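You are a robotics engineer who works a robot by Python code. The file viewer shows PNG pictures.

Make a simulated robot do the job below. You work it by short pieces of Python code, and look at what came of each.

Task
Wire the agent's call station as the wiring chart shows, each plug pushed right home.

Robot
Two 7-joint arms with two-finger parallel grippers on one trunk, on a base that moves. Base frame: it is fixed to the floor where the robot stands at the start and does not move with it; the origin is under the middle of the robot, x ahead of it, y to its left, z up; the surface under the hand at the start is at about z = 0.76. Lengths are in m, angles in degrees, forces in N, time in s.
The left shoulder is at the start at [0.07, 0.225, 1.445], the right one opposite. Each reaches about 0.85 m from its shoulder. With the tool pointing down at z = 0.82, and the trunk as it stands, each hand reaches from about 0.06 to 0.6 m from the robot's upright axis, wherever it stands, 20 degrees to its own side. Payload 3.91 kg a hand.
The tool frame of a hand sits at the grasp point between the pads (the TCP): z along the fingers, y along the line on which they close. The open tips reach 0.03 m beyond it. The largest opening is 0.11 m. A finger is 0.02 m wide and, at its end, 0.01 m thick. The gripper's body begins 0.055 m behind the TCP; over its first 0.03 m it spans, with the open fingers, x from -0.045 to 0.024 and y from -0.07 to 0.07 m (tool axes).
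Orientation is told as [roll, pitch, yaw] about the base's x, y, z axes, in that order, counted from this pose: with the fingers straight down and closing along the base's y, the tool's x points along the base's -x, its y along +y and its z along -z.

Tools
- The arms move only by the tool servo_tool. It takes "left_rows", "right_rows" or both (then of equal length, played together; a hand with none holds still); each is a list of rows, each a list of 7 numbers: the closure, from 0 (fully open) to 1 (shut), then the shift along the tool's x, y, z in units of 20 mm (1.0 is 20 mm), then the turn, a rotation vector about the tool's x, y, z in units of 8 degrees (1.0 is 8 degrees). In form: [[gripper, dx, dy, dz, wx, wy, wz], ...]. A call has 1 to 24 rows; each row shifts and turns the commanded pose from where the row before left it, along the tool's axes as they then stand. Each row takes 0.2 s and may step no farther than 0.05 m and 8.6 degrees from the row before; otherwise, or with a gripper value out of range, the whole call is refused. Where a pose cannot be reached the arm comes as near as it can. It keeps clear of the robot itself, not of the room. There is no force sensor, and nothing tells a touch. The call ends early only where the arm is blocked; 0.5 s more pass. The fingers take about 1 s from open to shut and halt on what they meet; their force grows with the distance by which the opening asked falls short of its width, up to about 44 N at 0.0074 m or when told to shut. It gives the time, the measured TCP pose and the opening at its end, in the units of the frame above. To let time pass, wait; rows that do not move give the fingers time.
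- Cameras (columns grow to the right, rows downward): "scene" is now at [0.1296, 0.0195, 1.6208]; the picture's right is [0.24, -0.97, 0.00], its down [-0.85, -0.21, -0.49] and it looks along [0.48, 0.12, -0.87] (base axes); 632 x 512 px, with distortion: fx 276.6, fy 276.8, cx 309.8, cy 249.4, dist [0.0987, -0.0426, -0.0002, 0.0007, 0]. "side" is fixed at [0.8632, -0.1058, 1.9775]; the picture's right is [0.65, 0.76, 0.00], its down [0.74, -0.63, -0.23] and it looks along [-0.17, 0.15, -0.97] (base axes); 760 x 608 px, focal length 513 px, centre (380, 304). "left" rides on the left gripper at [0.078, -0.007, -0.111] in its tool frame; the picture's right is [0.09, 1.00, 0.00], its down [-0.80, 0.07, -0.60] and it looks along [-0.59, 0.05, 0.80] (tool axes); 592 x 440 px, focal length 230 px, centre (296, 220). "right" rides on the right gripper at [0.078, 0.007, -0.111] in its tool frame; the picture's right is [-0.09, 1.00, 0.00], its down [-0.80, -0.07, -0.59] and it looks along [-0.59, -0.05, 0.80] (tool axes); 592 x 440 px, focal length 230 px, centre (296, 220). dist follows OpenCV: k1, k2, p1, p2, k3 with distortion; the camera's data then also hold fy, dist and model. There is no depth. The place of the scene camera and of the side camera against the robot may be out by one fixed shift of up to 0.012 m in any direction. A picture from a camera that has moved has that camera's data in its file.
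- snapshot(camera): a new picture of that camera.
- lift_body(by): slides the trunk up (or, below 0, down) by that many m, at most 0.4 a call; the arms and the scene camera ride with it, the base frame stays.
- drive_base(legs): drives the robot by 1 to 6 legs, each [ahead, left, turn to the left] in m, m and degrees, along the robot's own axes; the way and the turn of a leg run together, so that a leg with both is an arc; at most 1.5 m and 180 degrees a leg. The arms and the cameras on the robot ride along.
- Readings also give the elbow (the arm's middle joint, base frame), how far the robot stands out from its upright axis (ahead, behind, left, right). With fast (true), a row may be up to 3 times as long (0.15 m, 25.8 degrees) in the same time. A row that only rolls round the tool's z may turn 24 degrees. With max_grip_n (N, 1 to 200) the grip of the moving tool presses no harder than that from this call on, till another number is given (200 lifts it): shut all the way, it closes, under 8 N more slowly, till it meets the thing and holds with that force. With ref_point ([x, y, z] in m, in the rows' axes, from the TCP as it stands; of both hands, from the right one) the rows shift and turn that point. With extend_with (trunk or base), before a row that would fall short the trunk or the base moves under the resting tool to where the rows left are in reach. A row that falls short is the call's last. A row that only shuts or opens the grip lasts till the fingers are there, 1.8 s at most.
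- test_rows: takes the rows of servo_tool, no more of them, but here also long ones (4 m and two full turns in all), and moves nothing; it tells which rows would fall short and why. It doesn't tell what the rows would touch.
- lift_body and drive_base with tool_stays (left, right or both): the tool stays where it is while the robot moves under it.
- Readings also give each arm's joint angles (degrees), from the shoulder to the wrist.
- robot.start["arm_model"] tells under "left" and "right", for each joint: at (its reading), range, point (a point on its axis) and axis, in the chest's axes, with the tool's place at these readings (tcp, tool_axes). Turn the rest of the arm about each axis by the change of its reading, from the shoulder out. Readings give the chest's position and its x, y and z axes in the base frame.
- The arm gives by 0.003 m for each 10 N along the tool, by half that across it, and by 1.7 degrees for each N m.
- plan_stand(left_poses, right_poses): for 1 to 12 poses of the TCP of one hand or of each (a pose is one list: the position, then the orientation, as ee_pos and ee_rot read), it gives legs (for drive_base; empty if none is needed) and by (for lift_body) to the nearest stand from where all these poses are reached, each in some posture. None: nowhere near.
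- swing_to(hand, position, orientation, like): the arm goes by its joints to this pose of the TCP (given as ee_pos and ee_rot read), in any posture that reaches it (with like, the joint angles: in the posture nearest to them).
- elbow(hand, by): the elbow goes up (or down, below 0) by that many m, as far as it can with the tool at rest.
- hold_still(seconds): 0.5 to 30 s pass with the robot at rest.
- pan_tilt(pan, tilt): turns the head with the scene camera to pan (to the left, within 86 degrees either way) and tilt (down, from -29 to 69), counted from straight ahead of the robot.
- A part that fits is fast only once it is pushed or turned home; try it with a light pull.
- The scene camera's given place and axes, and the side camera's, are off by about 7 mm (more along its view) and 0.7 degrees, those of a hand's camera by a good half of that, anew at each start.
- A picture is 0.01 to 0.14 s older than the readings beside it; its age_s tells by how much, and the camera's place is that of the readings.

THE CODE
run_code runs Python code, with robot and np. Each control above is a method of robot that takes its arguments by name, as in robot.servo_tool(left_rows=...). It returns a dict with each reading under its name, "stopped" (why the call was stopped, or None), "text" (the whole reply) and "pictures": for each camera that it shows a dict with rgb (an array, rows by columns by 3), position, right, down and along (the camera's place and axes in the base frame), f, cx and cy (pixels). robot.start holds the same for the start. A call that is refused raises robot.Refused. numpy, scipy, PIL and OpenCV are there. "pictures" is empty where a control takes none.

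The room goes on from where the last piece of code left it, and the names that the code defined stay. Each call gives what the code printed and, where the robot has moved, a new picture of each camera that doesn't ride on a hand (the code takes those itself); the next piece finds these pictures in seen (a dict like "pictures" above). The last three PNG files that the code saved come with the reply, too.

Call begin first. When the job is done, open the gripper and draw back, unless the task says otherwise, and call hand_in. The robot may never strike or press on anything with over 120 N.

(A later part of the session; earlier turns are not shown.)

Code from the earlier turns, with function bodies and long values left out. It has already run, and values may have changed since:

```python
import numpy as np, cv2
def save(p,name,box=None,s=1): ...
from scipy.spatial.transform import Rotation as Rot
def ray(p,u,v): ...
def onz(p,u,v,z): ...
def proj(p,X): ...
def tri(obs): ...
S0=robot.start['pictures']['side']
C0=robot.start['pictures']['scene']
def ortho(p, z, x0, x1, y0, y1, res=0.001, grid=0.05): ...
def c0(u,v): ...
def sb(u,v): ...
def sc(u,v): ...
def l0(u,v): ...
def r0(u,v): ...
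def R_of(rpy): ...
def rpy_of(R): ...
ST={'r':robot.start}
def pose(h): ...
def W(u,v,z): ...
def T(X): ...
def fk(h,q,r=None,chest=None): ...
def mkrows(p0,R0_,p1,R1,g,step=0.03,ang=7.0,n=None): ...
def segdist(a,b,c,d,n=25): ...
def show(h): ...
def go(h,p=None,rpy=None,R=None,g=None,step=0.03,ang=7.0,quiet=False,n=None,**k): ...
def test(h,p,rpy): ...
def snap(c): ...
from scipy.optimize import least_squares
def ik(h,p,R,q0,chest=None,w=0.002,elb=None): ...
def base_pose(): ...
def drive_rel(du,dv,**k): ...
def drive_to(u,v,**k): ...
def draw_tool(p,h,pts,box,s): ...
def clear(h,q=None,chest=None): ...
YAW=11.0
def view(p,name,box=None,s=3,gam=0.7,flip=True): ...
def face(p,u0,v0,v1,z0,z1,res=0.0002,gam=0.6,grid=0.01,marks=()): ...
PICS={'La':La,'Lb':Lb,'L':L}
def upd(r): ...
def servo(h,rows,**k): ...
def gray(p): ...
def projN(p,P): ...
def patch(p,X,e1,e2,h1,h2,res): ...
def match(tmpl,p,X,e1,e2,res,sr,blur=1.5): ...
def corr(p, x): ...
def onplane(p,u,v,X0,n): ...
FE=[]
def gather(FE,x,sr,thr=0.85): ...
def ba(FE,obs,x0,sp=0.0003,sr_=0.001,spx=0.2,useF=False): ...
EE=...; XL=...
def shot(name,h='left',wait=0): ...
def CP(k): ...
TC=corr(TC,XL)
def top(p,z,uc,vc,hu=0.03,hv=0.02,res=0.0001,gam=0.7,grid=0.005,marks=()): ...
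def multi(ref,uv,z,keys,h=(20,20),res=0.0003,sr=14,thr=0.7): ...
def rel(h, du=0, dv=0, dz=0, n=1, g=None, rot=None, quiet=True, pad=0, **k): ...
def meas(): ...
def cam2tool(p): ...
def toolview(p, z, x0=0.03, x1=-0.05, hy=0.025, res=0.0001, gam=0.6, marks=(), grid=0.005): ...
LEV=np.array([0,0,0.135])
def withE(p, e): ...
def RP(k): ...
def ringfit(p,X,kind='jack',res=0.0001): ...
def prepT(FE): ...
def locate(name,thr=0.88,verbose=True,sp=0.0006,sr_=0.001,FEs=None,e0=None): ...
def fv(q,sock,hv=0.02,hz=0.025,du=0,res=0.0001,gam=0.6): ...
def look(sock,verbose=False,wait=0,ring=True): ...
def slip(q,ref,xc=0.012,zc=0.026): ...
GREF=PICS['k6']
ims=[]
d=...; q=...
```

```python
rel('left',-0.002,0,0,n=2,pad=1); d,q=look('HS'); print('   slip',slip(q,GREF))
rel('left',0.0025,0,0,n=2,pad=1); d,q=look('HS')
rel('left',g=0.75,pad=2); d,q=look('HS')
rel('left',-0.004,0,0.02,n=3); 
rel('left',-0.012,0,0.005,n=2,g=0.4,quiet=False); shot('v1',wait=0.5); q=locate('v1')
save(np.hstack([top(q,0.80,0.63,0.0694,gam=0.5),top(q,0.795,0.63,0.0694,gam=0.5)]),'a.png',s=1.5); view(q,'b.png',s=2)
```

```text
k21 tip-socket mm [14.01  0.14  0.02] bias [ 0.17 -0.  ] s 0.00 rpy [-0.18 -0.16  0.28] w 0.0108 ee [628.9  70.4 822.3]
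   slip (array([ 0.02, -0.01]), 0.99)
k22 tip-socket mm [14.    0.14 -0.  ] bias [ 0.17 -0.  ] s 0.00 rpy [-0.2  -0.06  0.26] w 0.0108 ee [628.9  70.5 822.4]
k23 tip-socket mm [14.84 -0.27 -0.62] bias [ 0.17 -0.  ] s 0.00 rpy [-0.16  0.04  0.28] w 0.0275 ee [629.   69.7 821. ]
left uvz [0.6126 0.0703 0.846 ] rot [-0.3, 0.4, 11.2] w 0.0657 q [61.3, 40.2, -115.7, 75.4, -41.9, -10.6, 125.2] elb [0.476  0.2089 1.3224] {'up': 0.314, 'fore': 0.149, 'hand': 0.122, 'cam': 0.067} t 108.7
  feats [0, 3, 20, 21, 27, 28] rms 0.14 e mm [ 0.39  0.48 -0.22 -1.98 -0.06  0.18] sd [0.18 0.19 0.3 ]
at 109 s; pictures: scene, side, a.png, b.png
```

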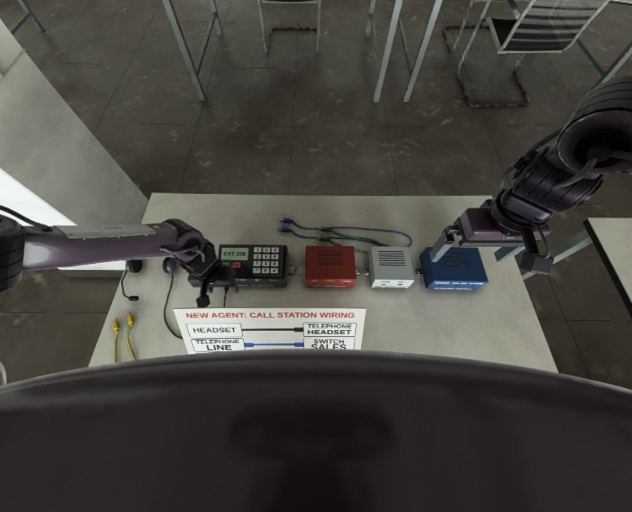

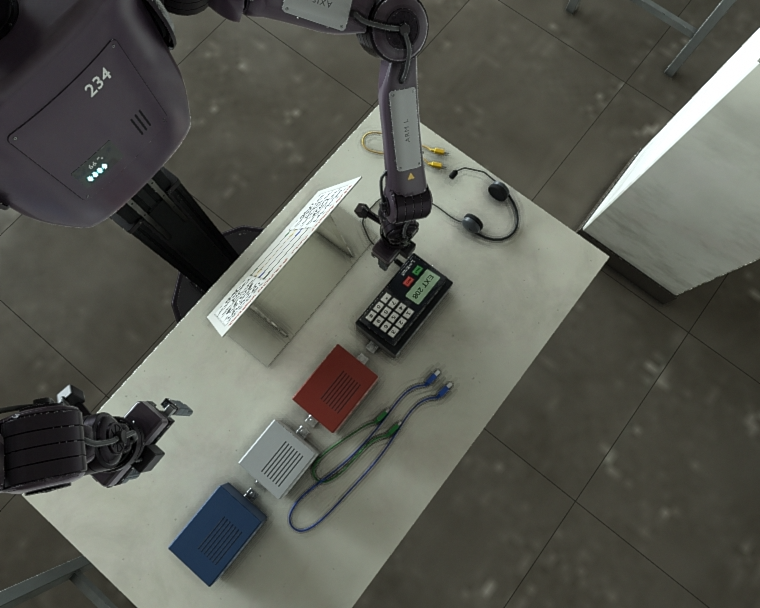

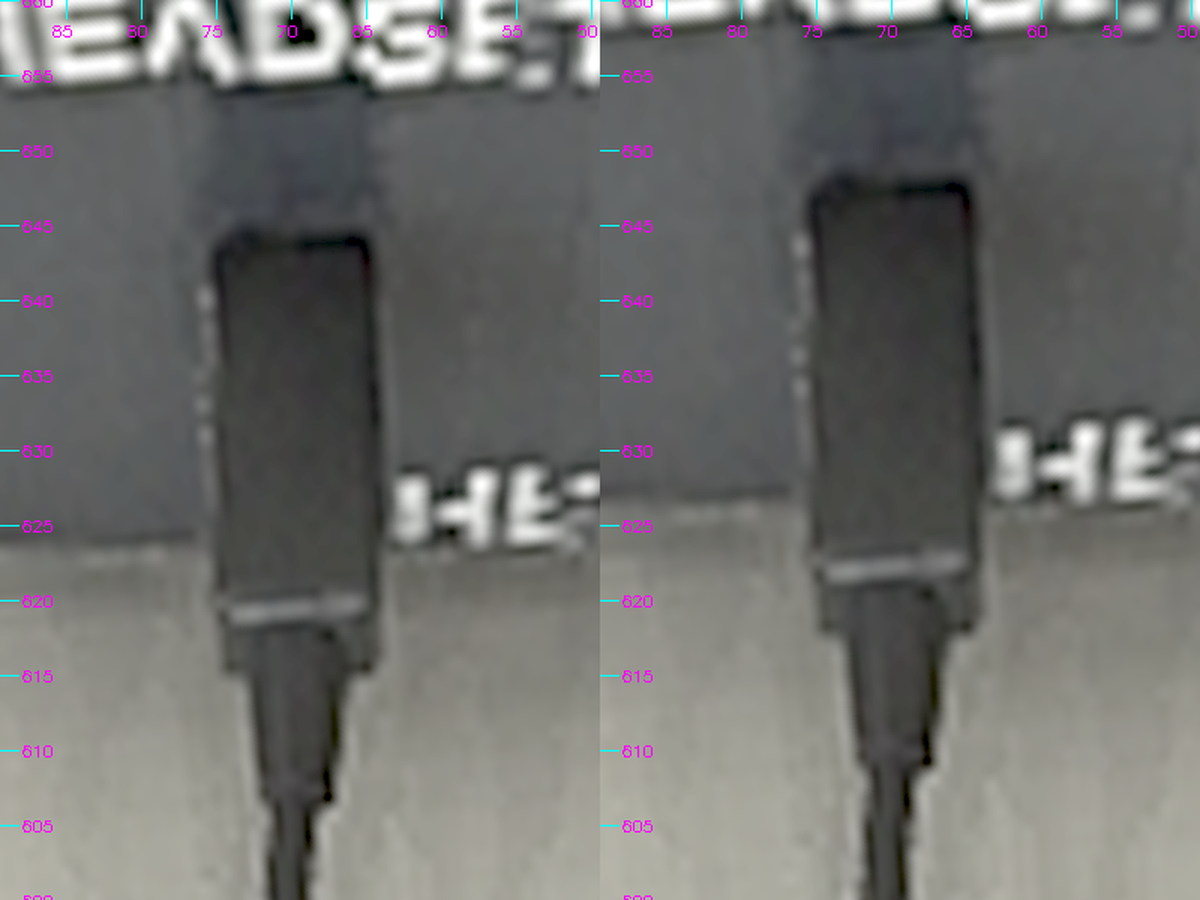

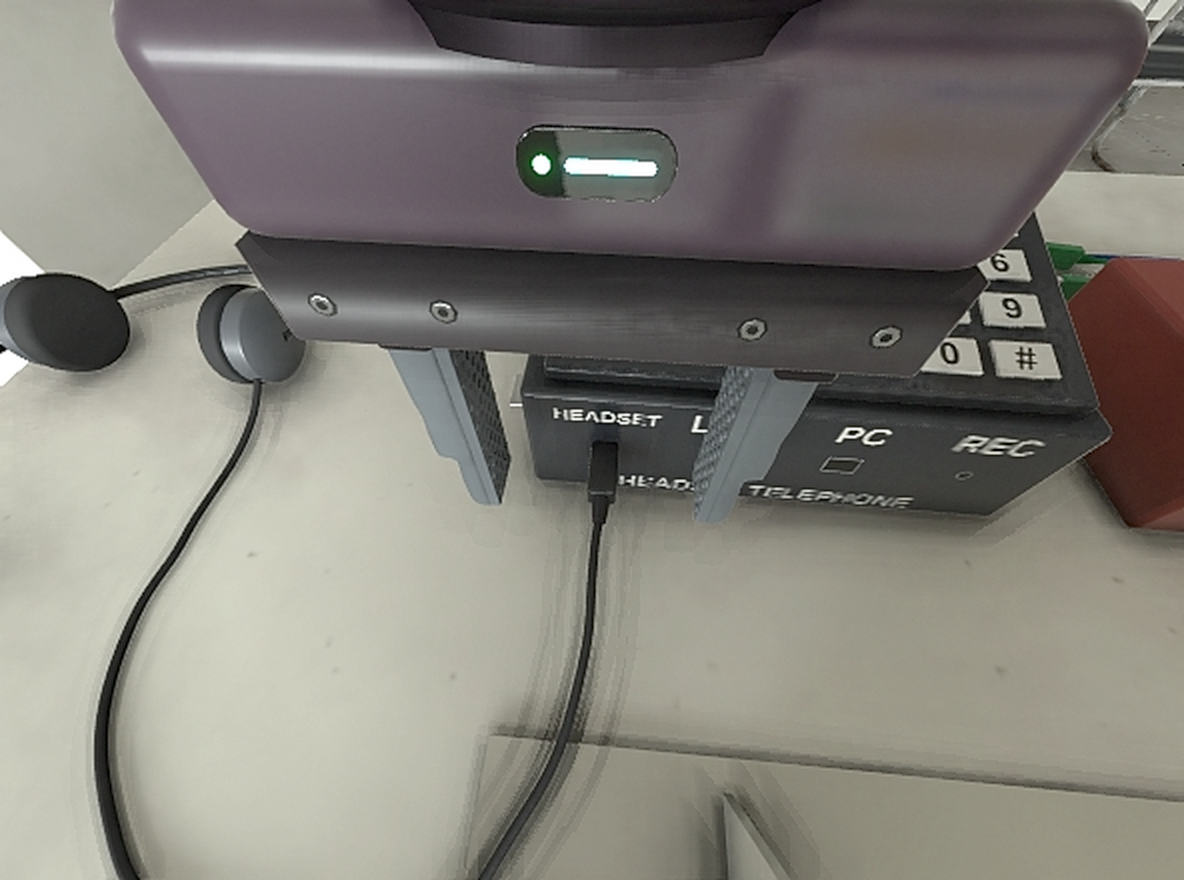

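```python
go('left',W(0.628,0.07,0.89),[0,0,YAW],g=0.0,step=0.015)
go('left',W(0.67,0.03,0.95),[0,0,YAW],step=0.02)
go('left',W(0.78,-0.10,0.96),R=Rot.from_euler('z',YAW,degrees=True).as_matrix()@R_of([-8,-12,0]),step=0.025)
b0=shot('b0',wait=0.5); view(b0,'a.png',(0,0,592,300),2.5)
save(top(b0,0.765,0.87,-0.30,0.10,0.27,res=0.00035,grid=0.02),'b.png')
S2=snap('side'); view(S2,'c.png',(0,0,260,260),4,flip=False)
```

```text
left uvz [0.6289 0.0688 0.8905] rot [-0.1, -0.1, 11.2] w 0.1099 q [67.5, 43.2, -115.3, 81.5, -47.0, -10.6, 127.7] elb [0.4755 0.2217 1.3514] {'up': 0.343, 'fore': 0.189, 'hand': 0.136, 'cam': 0.045} t 110.5
left uvz [0.6691 0.0287 0.95  ] rot [0.4, -0.1, 10.7] w 0.1099 q [73.4, 39.2, -110.3, 83.0, -57.9, -9.5, 132.6] elb [0.4989 0.207  1.3684] {'up': 0.356, 'fore': 0.259, 'hand': 0.174, 'cam': 0.092} t 112.0
left uvz [ 0.7824 -0.0977  0.9627] rot [-8.0, -12.0, 11.1] w 0.1099 q [72.1, 20.4, -106.0, 63.2, -48.2, -7.7, 130.9] elb [0.5407 0.1159 1.353 ] {'up': 0.328, 'fore': 0.293, 'hand': 0.268, 'cam': 0.175} t 114.5
at 115 s; pictures: scene, side, a.png, b.png, c.png
```

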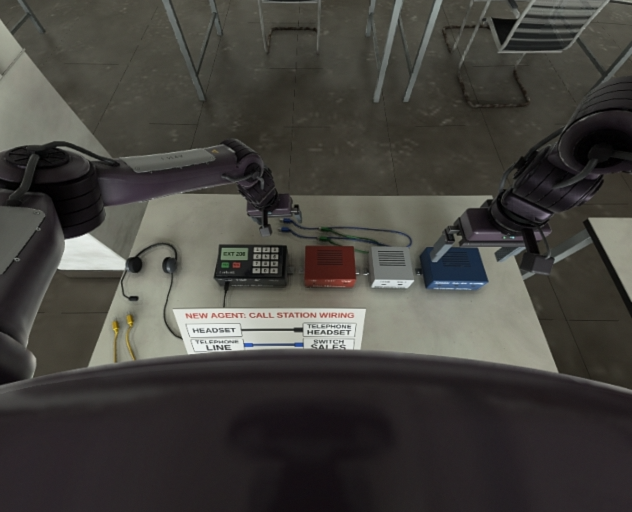

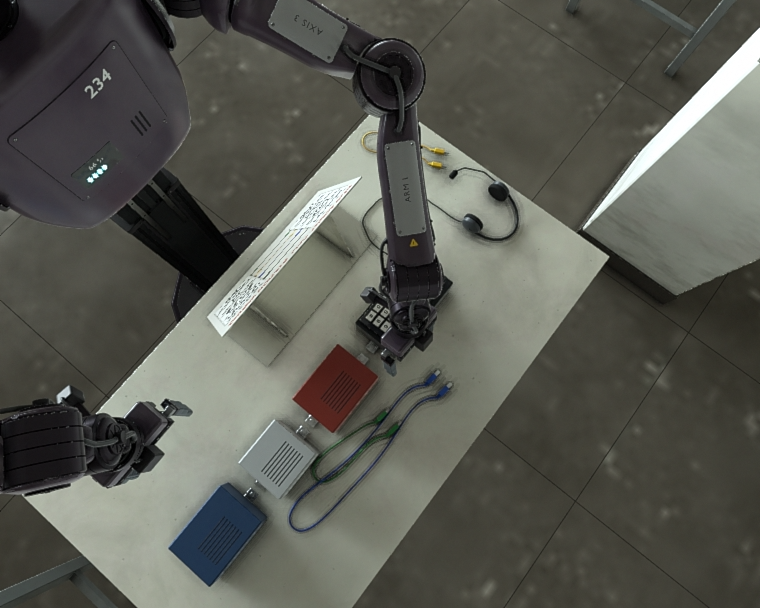

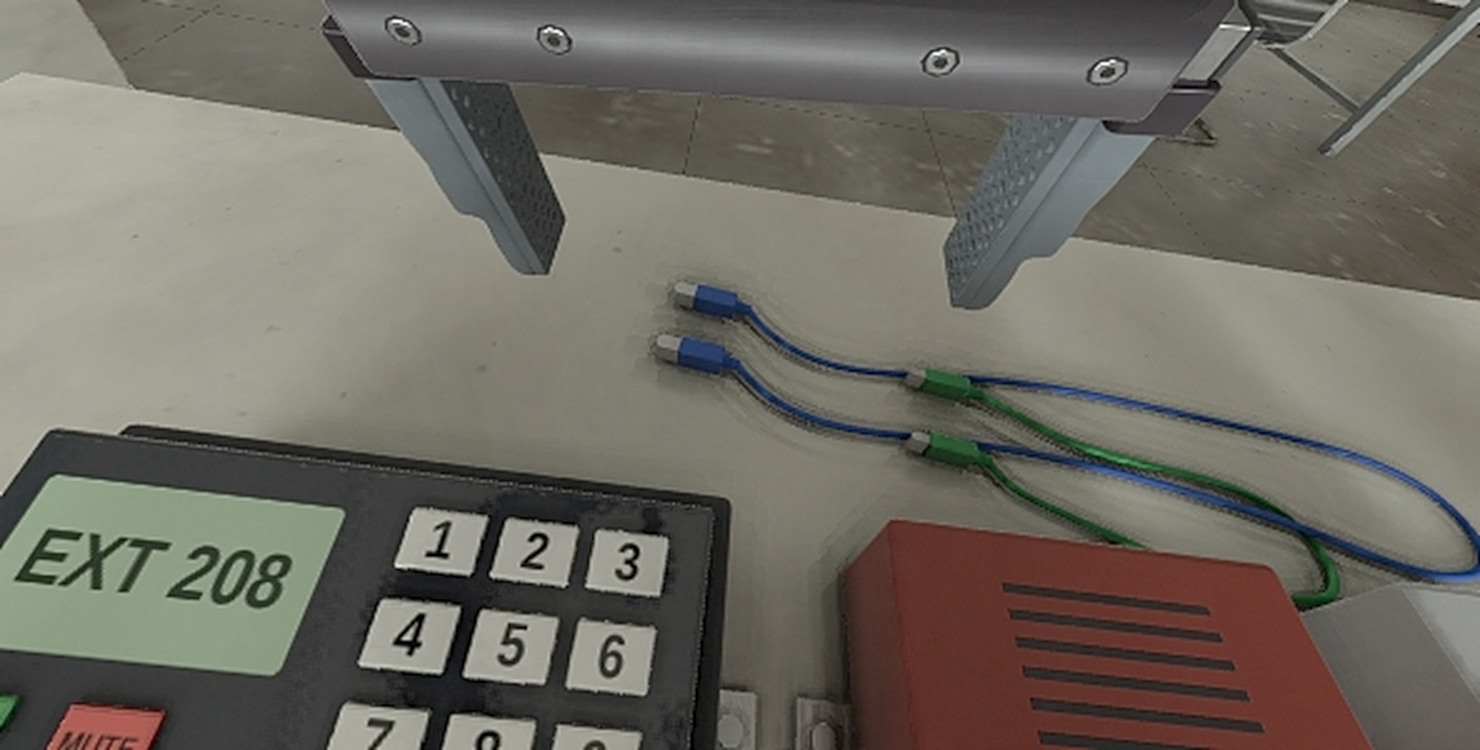

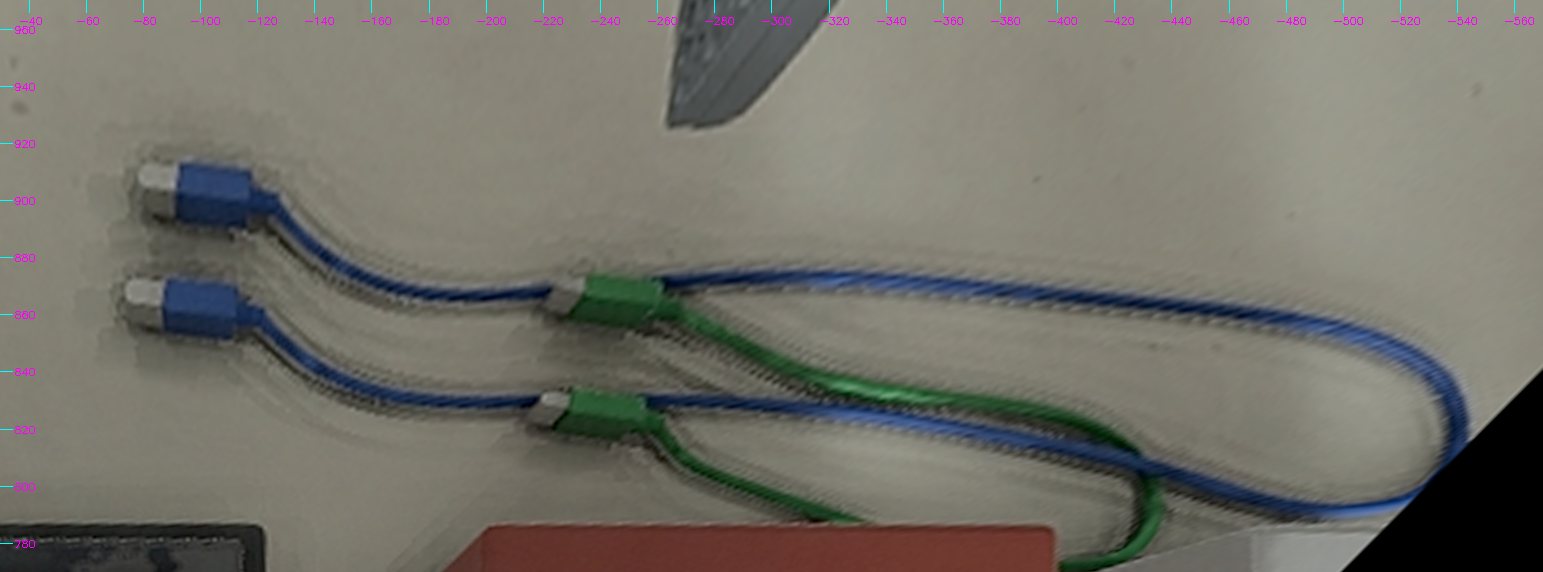

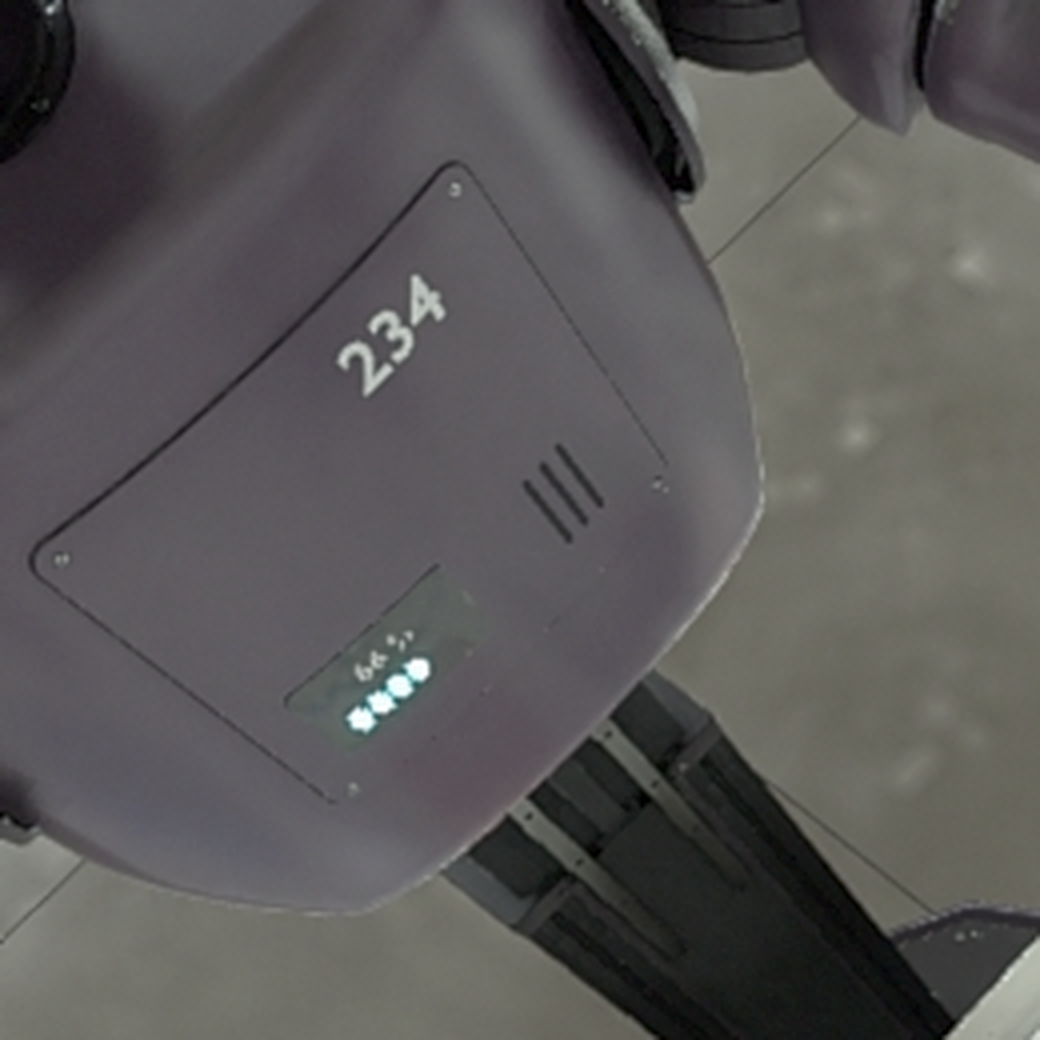

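```python
def in_chest(p,r):
    A=np.array(r['chest axes']); c=np.array(r['chest position']); q=dict(p)
    q['position']=A@(p['position']-c)
    for a in ('right','down','along'): q[a]=A@p[a]
    return q
a0=in_chest(S0,robot.start); a1=in_chest(S2,ST['r'])
print('screw',tri([(a0,71,25),(a1,88,197)]))
print('lamp',tri([(a0,74,6),(a1,90,180)]))
print('low corner',tri([(a0,74,62),(a1,88,228)]))
print('col step',tri([(a0,130,110),(a1,131,232)]))
print('pillar foot',T(onz(S2,583,232,0)),T(onz(S2,668,303,0)),T(onz(C0,110,250,0)),T(onz(C0,187,252,0)),T(onz(C0,206,198,0)))
print('table left',T(onz(S2,608,257,0.76)),T(onz(S2,387,98,0.76)))
```

```text
screw (array([ 0.1225, -0.0802, -0.1122]), [array([ 0.2, -0. ]), array([-0.1,  0.1])])
lamp (array([ 0.1272, -0.0609, -0.0864]), [array([-0.1,  0.1]), array([ 0.1, -0.1])])
low corner (array([ 0.1048, -0.114 , -0.1826]), [array([-1.2,  0.4]), array([ 1.2, -0.8])])
col step (array([-0.0635, -0.0851, -0.5299]), [array([ 0.1, -0. ]), array([-0., -0.])])
pillar foot [0.9992 0.8511 0.    ] [1.4274 0.8096 0.    ] [0.978  1.3283 0.    ] [0.9852 0.8418 0.    ] [1.4412 0.821  0.    ]
table left [1.0183 0.404  0.76  ] [0.3086 0.4144 0.76  ]
at 115 s; pictures: none, as the robot has not moved
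```

```python
go('left',W(0.66,0.05,1.10),[0,0,YAW],step=0.03)
go('left',W(0.58,0.20,1.20),[0,0,YAW],step=0.03)
drive_to(0.27,0.0); show('left'); show('right')
go('right',W(0.68,-0.15,1.10),[0,0,YAW],step=0.03)
go('right',W(0.69,-0.03,0.97),[0,0,YAW],step=0.03)
r0_=shot('r0','right',wait=0.5); view(r0_,'a.png',s=2)
```

```text
left uvz [0.6573 0.053  1.0993] rot [-0.5, -0.2, 10.6] w 0.1099 q [88.2, 52.9, -103.4, 102.3, -75.2, -4.2, 138.2] elb [0.4576 0.2551 1.4352] {'up': 0.431, 'fore': 0.373, 'hand': 0.175, 'cam': 0.204} t 117.1
left uvz [0.5799 0.197  1.1984] rot [0.5, 0.5, 11.2] w 0.1099 q [144.0, 78.5, -146.0, 116.1, -84.0, 6.9, 122.7] elb [0.3179 0.3167 1.4925] {'up': 0.475, 'fore': 0.452, 'hand': 0.214, 'cam': 0.308} t 119.3
base uv [ 0.27 -0.  ] 11.6 [0.2655, 0.0502, 11.7]
left uvz [0.6492 0.3958 1.1995] rot [0.4, 0.5, 11.2] w 0.1099 q [144.1, 78.6, -145.9, 116.1, -84.2, 6.9, 122.7] elb [0.3896 0.516  1.4904] {'up': 0.463, 'fore': 0.542, 'hand': 0.373, 'cam': 0.419} t 121.6
right uvz [ 0.6448 -0.2961  1.1611] rot [-0.1, 0.1, 11.5] w 0.1099 q [107.5, 72.6, -114.1, 124.8, -81.0, -0.1, 141.1] elb [ 0.4473 -0.5053  1.4725] {'up': 0.442, 'fore': 0.421, 'hand': 0.198, 'cam': 0.259} t 121.6
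right uvz [ 0.6799 -0.1505  1.0999] rot [0.1, -0.2, 11.0] w 0.1099 q [94.4, 41.0, -111.7, 113.4, -71.0, -4.6, 161.6] elb [ 0.5809 -0.4057  1.4588] {'up': 0.426, 'fore': 0.385, 'hand': 0.196, 'cam': 0.213} t 123.2
right uvz [ 0.6894 -0.0318  0.9682] rot [0.0, -0.1, 11.1] w 0.1099 q [76.1, 14.7, -113.3, 85.9, -62.2, -11.7, 161.7] elb [ 0.6276 -0.2802  1.3672] {'up': 0.363, 'fore': 0.291, 'hand': 0.196, 'cam': 0.119} t 125.5
at 126 s; pictures: scene, side, a.png
```

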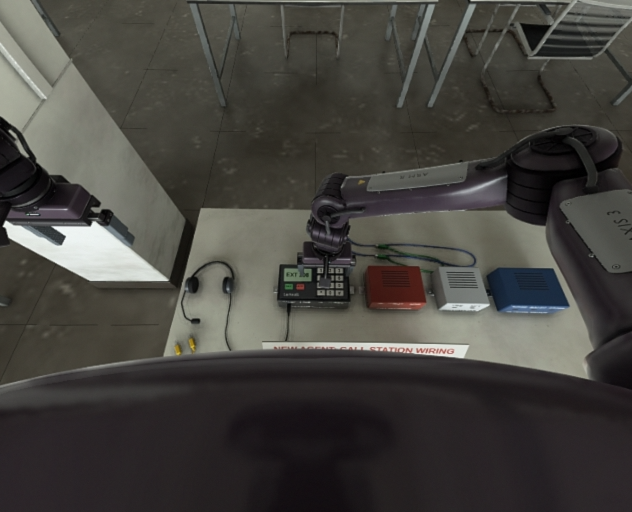

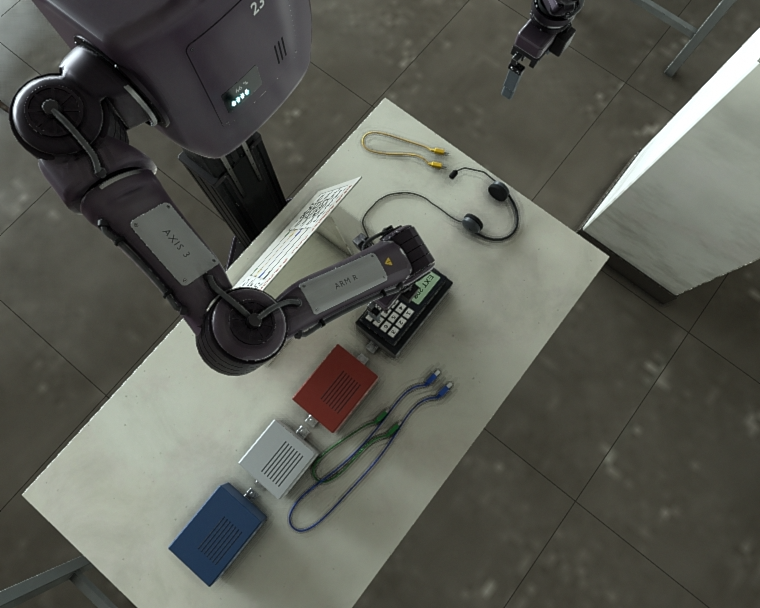

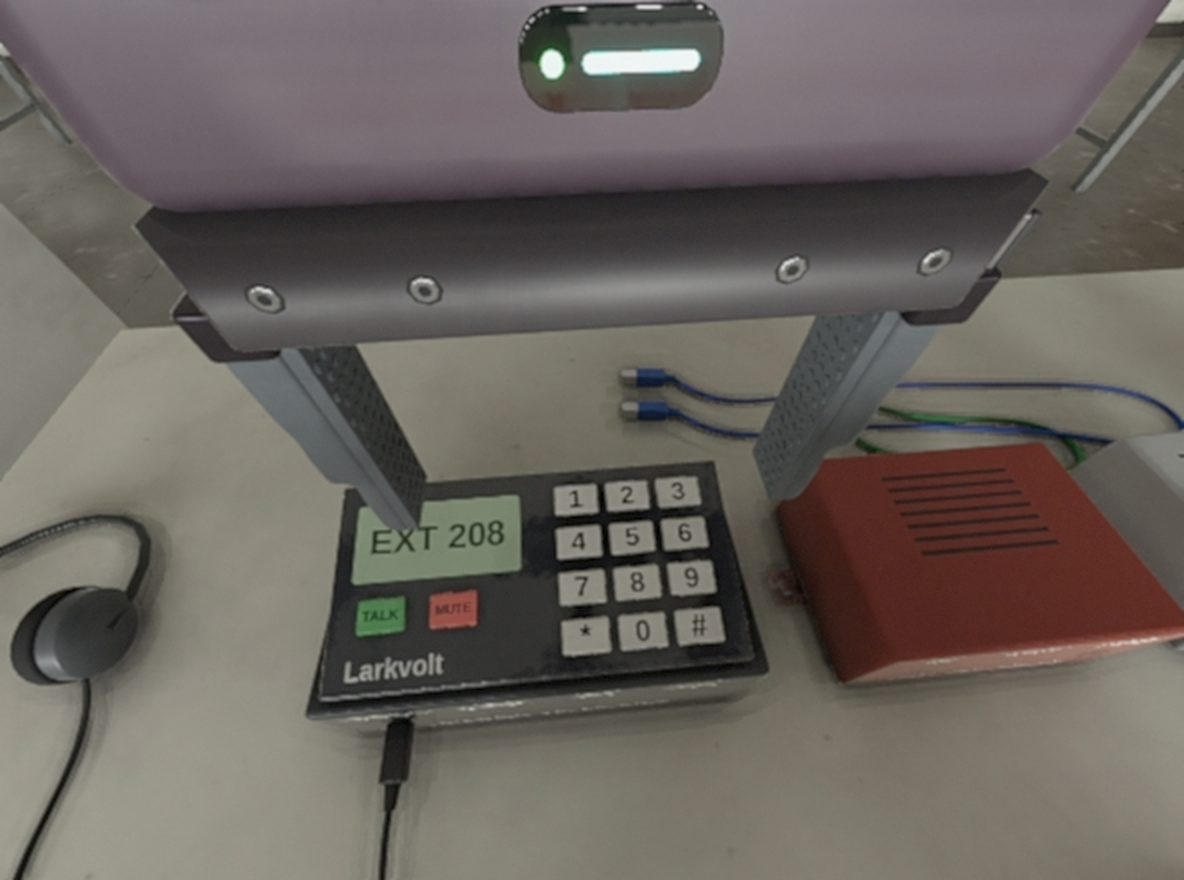

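```python
def RT(ro=0,pi=0,ya=0): return Rot.from_euler('z',YAW+ya,degrees=True).as_matrix()@R_of([ro,pi,0])
for i,(u,v,z,ro,pi,ya) in enumerate([(0.70,-0.02,0.94,0,0,40),(0.71,-0.01,0.94,0,0,85),(0.69,-0.05,0.95,-20,0,20),(0.69,0.02,0.95,20,0,20),(0.68,-0.02,0.94,0,18,10),(0.72,-0.02,0.96,0,-15,10),(0.66,-0.02,0.92,0,0,0)]):
    go('right',W(u,v,z),R=RT(ro,pi,ya),step=0.02); shot('r%d'%(i+1),'right',wait=0.5)
go('right',W(0.627,-0.025,0.88),R=RT(),step=0.015); shot('r8','right',wait=0.5)
go('right',W(0.61,-0.03,0.83),R=RT(),step=0.015); shot('r9','right',wait=0.5)
view(PICS['r9'],'a.png',s=2)
```

```text
right uvz [ 0.6999 -0.018   0.942 ] rot [-0.1, 0.2, 51.2] w 0.1099 q [78.2, 7.3, -122.3, 78.8, -54.8, -5.6, 123.7] elb [ 0.6333 -0.2469  1.3717] {'up': 0.369, 'fore': 0.276, 'hand': 0.206, 'cam': 0.139} t 127.7
right uvz [ 0.7097 -0.009   0.9413] rot [0.2, -0.2, 96.4] w 0.1099 q [78.8, 4.2, -124.5, 75.1, -52.8, -2.3, 78.8] elb [ 0.635  -0.229   1.3768] {'up': 0.374, 'fore': 0.28, 'hand': 0.214, 'cam': 0.208} t 130.0
right uvz [ 0.6911 -0.0508  0.9482] rot [-20.4, -0.2, 30.7] w 0.1099 q [71.7, 1.4, -115.7, 74.2, -77.7, -22.2, 150.0] elb [ 0.6252 -0.2125  1.3432] {'up': 0.341, 'fore': 0.256, 'hand': 0.194, 'cam': 0.102} t 132.9
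right uvz [0.6878 0.0202 0.9505] rot [20.2, 0.0, 31.5] w 0.1099 q [66.3, 18.3, -104.2, 79.0, -51.5, -2.2, 127.2] elb [ 0.6065 -0.3031  1.325 ] {'up': 0.317, 'fore': 0.282, 'hand': 0.2, 'cam': 0.127} t 135.0
right uvz [ 0.6817 -0.019   0.9401] rot [-0.2, 18.0, 20.6] w 0.1099 q [69.3, 2.3, -110.4, 59.2, -73.1, 6.1, 139.7] elb [ 0.6219 -0.2165  1.3328] {'up': 0.331, 'fore': 0.302, 'hand': 0.2, 'cam': 0.146} t 136.8
right uvz [ 0.7186 -0.0222  0.9604] rot [-0.1, -14.6, 21.1] w 0.1099 q [73.1, 16.1, -113.1, 88.1, -53.8, -28.3, 148.9] elb [ 0.6199 -0.2893  1.3504] {'up': 0.35, 'fore': 0.268, 'hand': 0.211, 'cam': 0.108} t 138.6
right uvz [ 0.6585 -0.0188  0.9196] rot [0.1, 0.3, 10.9] w 0.1099 q [65.8, 12.8, -109.8, 81.0, -61.2, -19.3, 158.0] elb [ 0.6092 -0.2733  1.3175] {'up': 0.312, 'fore': 0.241, 'hand': 0.171, 'cam': 0.073} t 140.3
right uvz [ 0.6299 -0.0247  0.8808] rot [0.0, -0.3, 10.8] w 0.1099 q [61.5, 12.6, -113.8, 80.1, -55.2, -22.8, 157.0] elb [ 0.5997 -0.2709  1.2989] {'up': 0.29, 'fore': 0.194, 'hand': 0.145, 'cam': 0.049} t 141.9
right uvz [ 0.6078 -0.0298  0.8304] rot [0.0, -0.3, 10.9] w 0.1099 q [53.7, 11.7, -113.8, 73.0, -49.3, -25.5, 150.2] elb [ 0.5779 -0.2687  1.2626] {'up': 0.25, 'fore': 0.15, 'hand': 0.131, 'cam': 0.081} t 143.6
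at 144 s; pictures: scene, side, a.png
```

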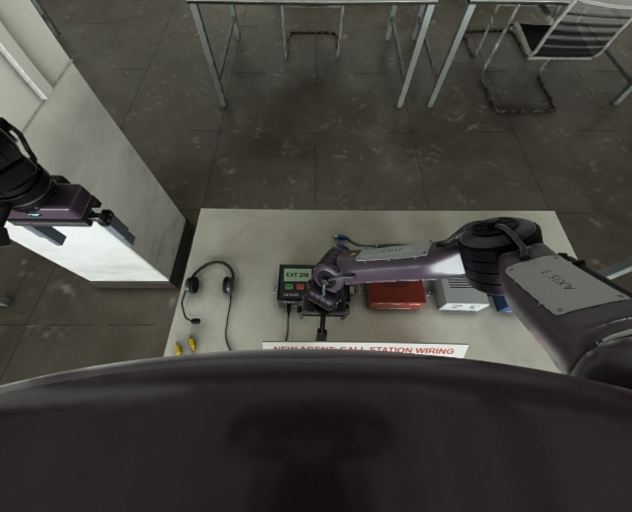

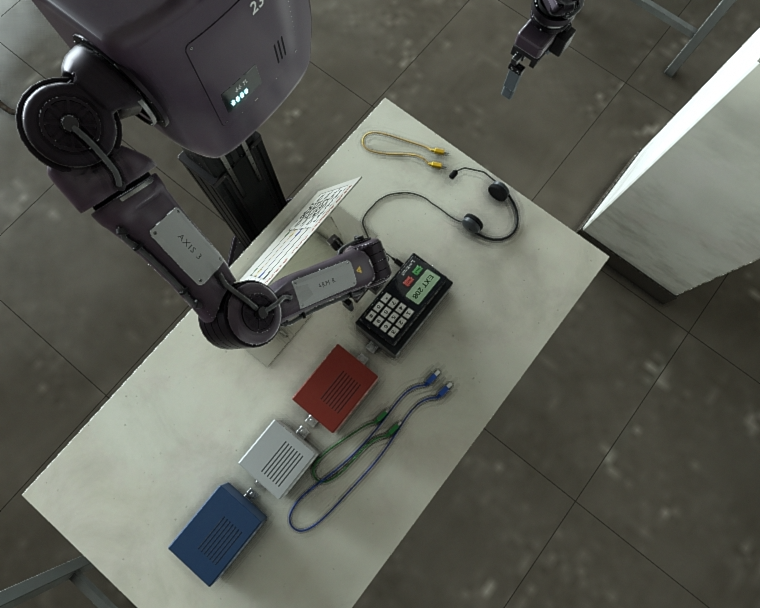

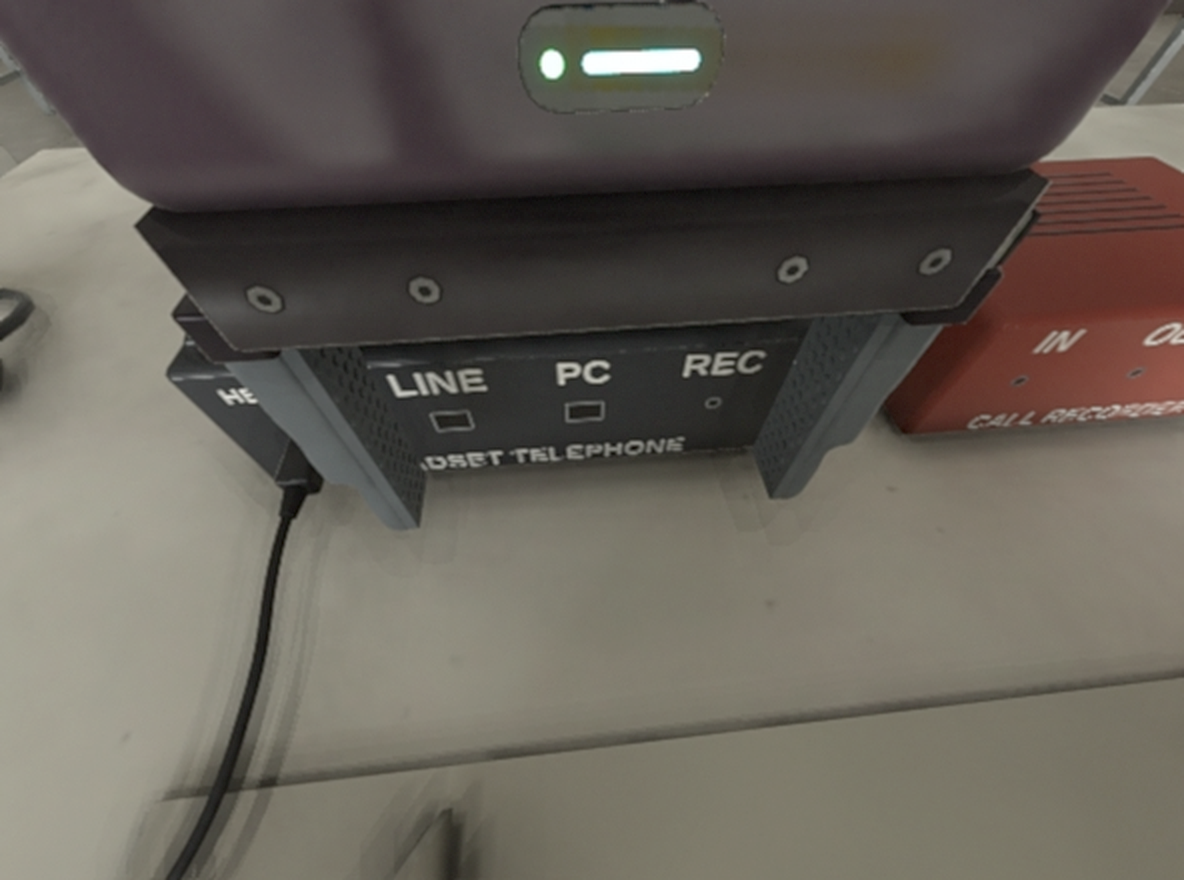

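```python
for i,v in enumerate([-0.10,-0.24,-0.30,-0.36,-0.42,-0.47,-0.54]):
    go('right',W(0.608,v,0.825),R=RT(),step=0.025); shot('t%d'%i,'right',wait=0.5)
XC={'left':XL,'right':np.zeros(7)}
def withE(p,e,x=None):
    x=XC[p.get('hand','left')] if x is None else x
    q=dict(p); A=np.array([p['right'],p['down'],p['along']]).T; Uu,_,Vt=np.linalg.svd(A); A=Uu@Vt
    Re=Rot.from_rotvec(e[3:]).as_matrix()
    q['position']=p['position']+A@(x[:3]+e[:3]+LEV-Re@LEV); B=A@Re@Rot.from_rotvec(x[3:6]).as_matrix()
    q['right'],q['down'],q['along']=B.T; return q
def CP(k): return withE(PICS[k],np.zeros(6))
rk=['r%d'%i for i in range(10)]+['t0','t1','t2']
for it,sr in enumerate((30,12,6)):
    ob=[]
    for i,k in enumerate(rk):
        q=withE(PICS[k],EE.get(k,np.zeros(6)))
        for j,f in enumerate(FE):
            n=np.cross(f['e1'],f['e2']); dv_=f['X']-q['position']
            if dv_@q['along']<0.03 or np.linalg.norm(dv_)>0.3 or abs(dv_@n)/np.linalg.norm(dv_)<0.35: continue
            uv,s=match(f['T'],q,f['X'],f['e1'],f['e2'],f['res'],sr,blur=2.5)
            if s>0.88: ob.append((i,j,uv))
    I=np.array([o[0] for o in ob]); X=np.array([FE[o[1]]['X'] for o in ob]); UV=np.array([o[2] for o in ob])
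    def res(z):
        x=z[:6]; off=z[6:9]; E=z[9:].reshape(-1,6); out=np.zeros_like(UV)
        for i,k in enumerate(rk):
            m=I==i
            if m.any(): out[m]=np.stack(projN(withE(PICS[k],E[i],x),X[m]+off),1)
        return np.r_[(out-UV).ravel()/0.15,(E[:,:3]/0.0005).ravel(),(E[:,3:]/0.0008).ravel(),x[:3]/0.005,x[3:]/0.01,off/0.001]
    s=least_squares(res,np.r_[XC['right'][:6],np.zeros(3+6*len(rk))],loss='soft_l1',x_scale=1e-3,max_nfev=30)
    XC['right']=np.r_[s.x[:6],0]; r=res(s.x)[:2*len(ob)]*0.15
    print(len(ob),np.bincount(I),'rms',np.sqrt((r**2).mean()).round(3),'x',s.x[:3]*1000,np.degrees(s.x[3:6]),'off',T(s.x[6:9])*1000,np.sqrt(np.diag(np.linalg.inv(s.jac.T@s.jac)))[:9]*1000)
    for i,k in enumerate(rk):
        A=np.array([PICS[k][a] for a in ('right','down','along')]); e=s.x[9:].reshape(-1,6)[i].copy(); e[:3]-=A@s.x[6:9]; EE[k]=e
Ms=[]
for k,p in PICS.items():
    if p.get('hand')=='right':
        P,R=p['ee']; Ms.append(np.r_[R.T@(p['position']-P),R.T@p['right'],R.T@p['down'],R.T@p['along']])
Mr=np.mean(Ms,0); print(Mr)
Ml=[]
for k,p in PICS.items():
    if p.get('hand')=='left':
        P,R=p['ee']; Ml.append(np.r_[R.T@(p['position']-P),R.T@p['right'],R.T@p['down'],R.T@p['along']])
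print(np.mean(Ml,0))
An=Mr[3:].reshape(3,3).T; Uu,_,Vt=np.linalg.svd(An); An=Uu@Vt
TCL=TC
TCR=corr(dict(position=Mr[:3],right=An[:,0],down=An[:,1],along=An[:,2],f=PICS['r0']['f'],cx=296.,cy=220.),XC['right']); print(TCR)
im=view(PICS['t4'],None,(150,110,450,290),5,flip=False).copy(); w=0.1099
for sx in (-1,1):
    for sy in (-1,1):
        for zz in (0.03,0.0):
            uv=(proj(TCR,[sx*0.01,sy*w/2,zz])-[150,110]+0.5)*5; cv2.circle(im,(int(uv[0]),int(uv[1])),3,(255,0,0),-1)
save(im[::-1,::-1],'a.png')
save(np.vstack([face(CP('t2'),0.6445,-0.42,-0.18,0.75,0.83),face(CP('t4'),0.6445,-0.56,-0.32,0.75,0.83),face(CP('t6'),0.6445,-0.76,-0.52,0.75,0.83)]),'b.png')
view(PICS['t6'],'c.png',s=2)
```

```text
right uvz [ 0.6072 -0.1006  0.8238] rot [0.0, 0.3, 11.5] w 0.1099 q [55.4, 22.0, -116.7, 79.4, -44.6, -24.3, 145.2] elb [ 0.5737 -0.3182  1.2759] {'up': 0.261, 'fore': 0.147, 'hand': 0.13, 'cam': 0.084} t 145.1
right uvz [ 0.6089 -0.2377  0.8273] rot [0.0, -0.1, 11.0] w 0.1099 q [59.0, 41.7, -122.3, 86.3, -34.9, -19.8, 132.1] elb [ 0.5407 -0.4127  1.3171] {'up': 0.304, 'fore': 0.141, 'hand': 0.123, 'cam': 0.082} t 147.3
right uvz [ 0.6083 -0.2985  0.8234] rot [0.0, -0.1, 11.0] w 0.1099 q [58.1, 48.5, -122.4, 84.2, -31.3, -15.7, 124.1] elb [ 0.5159 -0.4375  1.328 ] {'up': 0.319, 'fore': 0.135, 'hand': 0.119, 'cam': 0.087} t 149.0
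right uvz [ 0.6077 -0.3587  0.8248] rot [0.0, -0.1, 11.0] w 0.1099 q [58.1, 54.2, -122.5, 81.3, -29.3, -10.6, 117.5] elb [ 0.4977 -0.4549  1.3352] {'up': 0.337, 'fore': 0.141, 'hand': 0.124, 'cam': 0.091} t 151.2
right uvz [ 0.6092 -0.4208  0.8249] rot [0.1, -0.1, 11.0] w 0.1099 q [57.1, 58.2, -122.3, 75.7, -27.4, -4.1, 111.2] elb [ 0.482  -0.47    1.3437] {'up': 0.348, 'fore': 0.164, 'hand': 0.15, 'cam': 0.127} t 152.8
right uvz [ 0.6077 -0.4674  0.8247] rot [0.0, 0.5, 11.0] w 0.1099 q [56.0, 59.7, -121.9, 69.5, -27.0, 2.1, 107.0] elb [ 0.4768 -0.4757  1.342 ] {'up': 0.351, 'fore': 0.189, 'hand': 0.179, 'cam': 0.164} t 154.1
right uvz [ 0.6083 -0.5408  0.8253] rot [0.3, -0.4, 11.1] w 0.1099 q [52.6, 60.2, -120.9, 57.2, -24.2, 12.4, 101.4] elb [ 0.4674 -0.4793  1.3381] {'up': 0.346, 'fore': 0.233, 'hand': 0.23, 'cam': 0.231} t 155.5
138 [18 16 17 16 15 16 18 15  7] rms 0.073 x [ 1.9768 -6.1678  8.8492] [-0.356   0.1149  0.2829] off [ 0.5457  0.8153 -0.0551] [0.4852 0.6164 0.6505 1.235  0.9618 0.5177 0.4355 0.4401 0.7433]
165 [18 16 16 15 15 16 17 16  7  9  7 10  3] rms 0.124 x [ 1.7418 -6.1331  8.9906] [-0.3691  0.1903  0.2807] off [ 0.635   0.9913 -0.1129] [0.4309 0.5947 0.6378 0.9805 0.6292 0.3905 0.4213 0.4073 0.7427]
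166 [18 16 16 15 15 16 17 16  7  9  8 10  3] rms 0.127 x [ 1.7684 -6.1197  8.9898] [-0.3663  0.1805  0.2802] off [ 0.6412  0.9846 -0.1149] [0.4331 0.5957 0.6387 0.9767 0.6644 0.3881 0.423  0.4087 0.7433]
[ 0.078   0.0066 -0.1118 -0.0875  0.9962  0.0005 -0.8013 -0.07   -0.5942
 -0.5919 -0.0524  0.8043]
[ 0.0787 -0.0073 -0.1112  0.0882  0.9961 -0.0003 -0.8011  0.0707 -0.5943
 -0.592   0.0526  0.8042]
{'position': array([ 0.0774,  0.0083, -0.1009]), 'right': array([-0.0895,  0.996 , -0.005 ]), 'down': array([-0.797 , -0.0746, -0.5993]), 'along': array([-0.5973, -0.0497,  0.8005]), 'f': np.float64(230.3), 'cx': 296.0, 'cy': 220.0}
Traceback (most recent call last):
  File "code34", line 53, in <module>
    save(np.vstack([face(CP('t2'),0.6445,-0.42,-0.18,0.75,0.83),face(CP('t4'),0.6445,-0.56,-0.32,0.75,0.83),face(CP('t6'),0.6445,-0.76,-0.52,0.75,0.83)]),'b.png')
         ~~~~~~~~~^^^^^^^^^^^^^^^^^^^^^^^^^^^^^^^^^^^^^^^^^^^^^^^^^^^^^^^^^^^^^^^^^^^^^^^^^^^^^^^^^^^^^^^^^^^^^^^^^^^^^^^^^^^^^^^^^^^^^^^^^^^^^^^^^^^^^^^
ValueError: all the input array dimensions except for the concatenation axis must match exactly, but along dimension 1, the array at index 0 has size 1200 and the array at index 1 has size 1201
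at 156 s; pictures: scene, side, a.png
```

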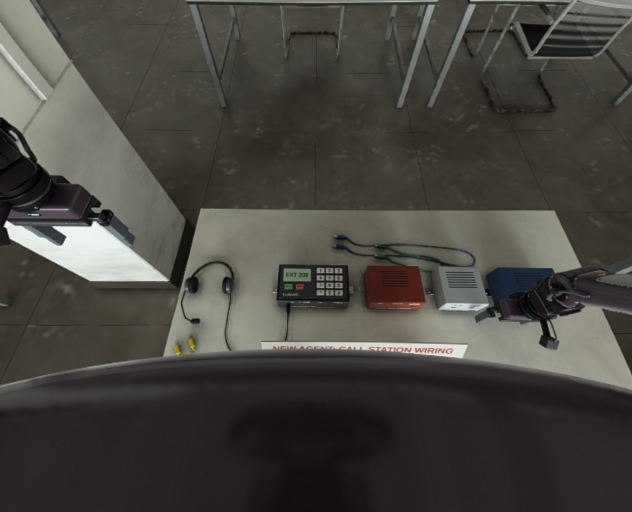

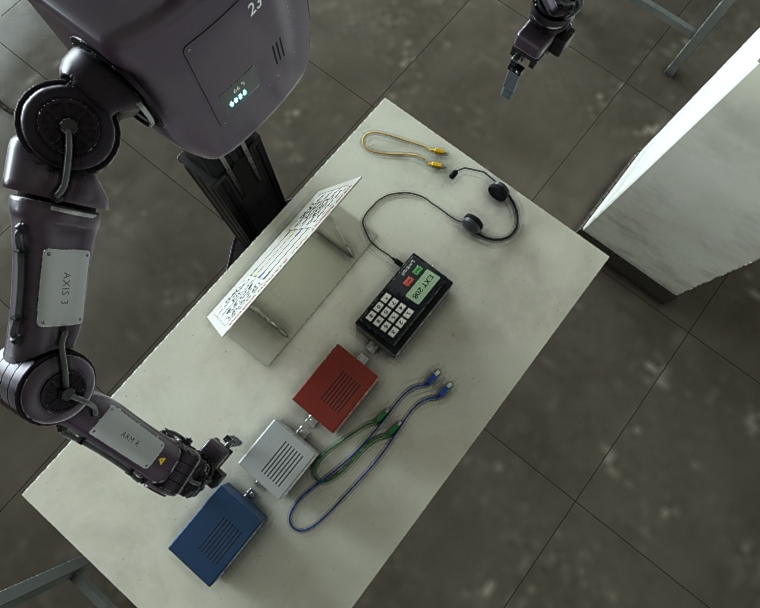

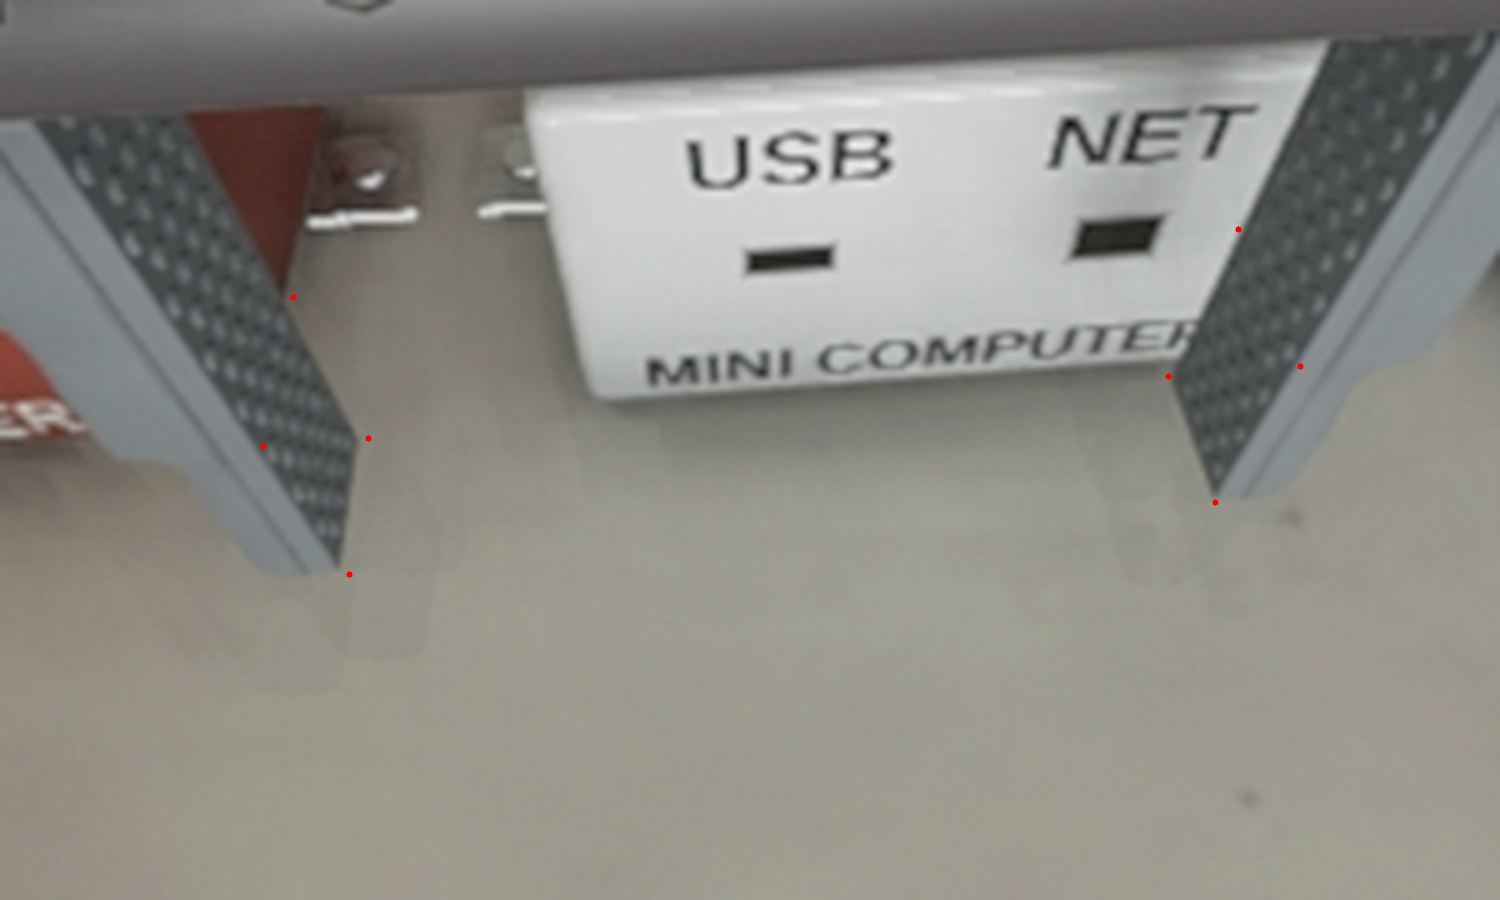

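```python
def vst(ims):
    w=min(i.shape[1] for i in ims); return np.vstack([i[:,:w] for i in ims])
def hst(ims):
    h=min(i.shape[0] for i in ims); return np.hstack([i[:h] for i in ims])
go('right',W(0.60,-0.55,0.88),R=RT(),step=0.025)
r=upd(robot.lift_body(by=-0.16,tool_stays='right')); show('right'); show('left'); print(r['chest position'])
for i,v in enumerate([-0.59,-0.64,-0.69]):
    go('right',W(0.608,v,0.825),R=RT(),step=0.02); shot('t%d'%(7+i),'right',wait=0.5)
save(vst([face(CP('t2'),0.6445,-0.42,-0.18,0.75,0.83),face(CP('t4'),0.6445,-0.56,-0.32,0.75,0.83),face(CP('t8'),0.6445,-0.76,-0.52,0.75,0.83)]),'b.png')
view(PICS['t9'],'c.png',s=2)
```

```text
right uvz [ 0.5989 -0.5513  0.8784] rot [0.1, 0.1, 11.0] w 0.1099 q [60.7, 70.8, -120.1, 69.4, -31.8, 8.3, 96.7] elb [ 0.4407 -0.5028  1.3808] {'up': 0.393, 'fore': 0.264, 'hand': 0.242, 'cam': 0.227} t 157.0
right uvz [ 0.5987 -0.5516  0.8791] rot [0.1, 0.1, 10.9] w 0.1099 q [83.5, 93.1, -111.5, 91.5, -62.0, -0.3, 88.9] elb [ 0.3449 -0.527   1.2802] {'up': 0.297, 'fore': 0.268, 'hand': 0.247, 'cam': 0.226} t 159.9
left uvz [0.6475 0.3931 1.0416] rot [0.6, 0.4, 11.2] w 0.1099 q [144.9, 78.2, -146.7, 116.0, -84.0, 7.3, 122.7] elb [0.3883 0.5176 1.3357] {'up': 0.327, 'fore': 0.424, 'hand': 0.329, 'cam': 0.327} t 159.9
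[0.2685, 0.0501, 1.2864]
right uvz [ 0.6089 -0.5893  0.8234] rot [0.2, 0.2, 11.0] w 0.1099 q [76.0, 83.9, -115.9, 76.4, -50.7, 7.3, 86.1] elb [ 0.3917 -0.524   1.2658] {'up': 0.284, 'fore': 0.268, 'hand': 0.281, 'cam': 0.278} t 161.2
right uvz [ 0.6045 -0.6401  0.8287] rot [-0.3, -0.4, 10.9] w 0.1099 q [74.5, 82.5, -115.4, 66.3, -50.6, 13.1, 79.8] elb [ 0.3982 -0.5222  1.2595] {'up': 0.281, 'fore': 0.288, 'hand': 0.319, 'cam': 0.323} t 163.3
right uvz [ 0.6093 -0.6913  0.8249] rot [0.0, 0.4, 10.9] w 0.1099 q [70.3, 74.4, -116.8, 47.6, -49.9, 24.4, 74.2] elb [ 0.4317 -0.5076  1.2444] {'up': 0.263, 'fore': 0.285, 'hand': 0.36, 'cam': 0.374} t 165.0
at 165 s; pictures: scene, side, b.png, c.png
```

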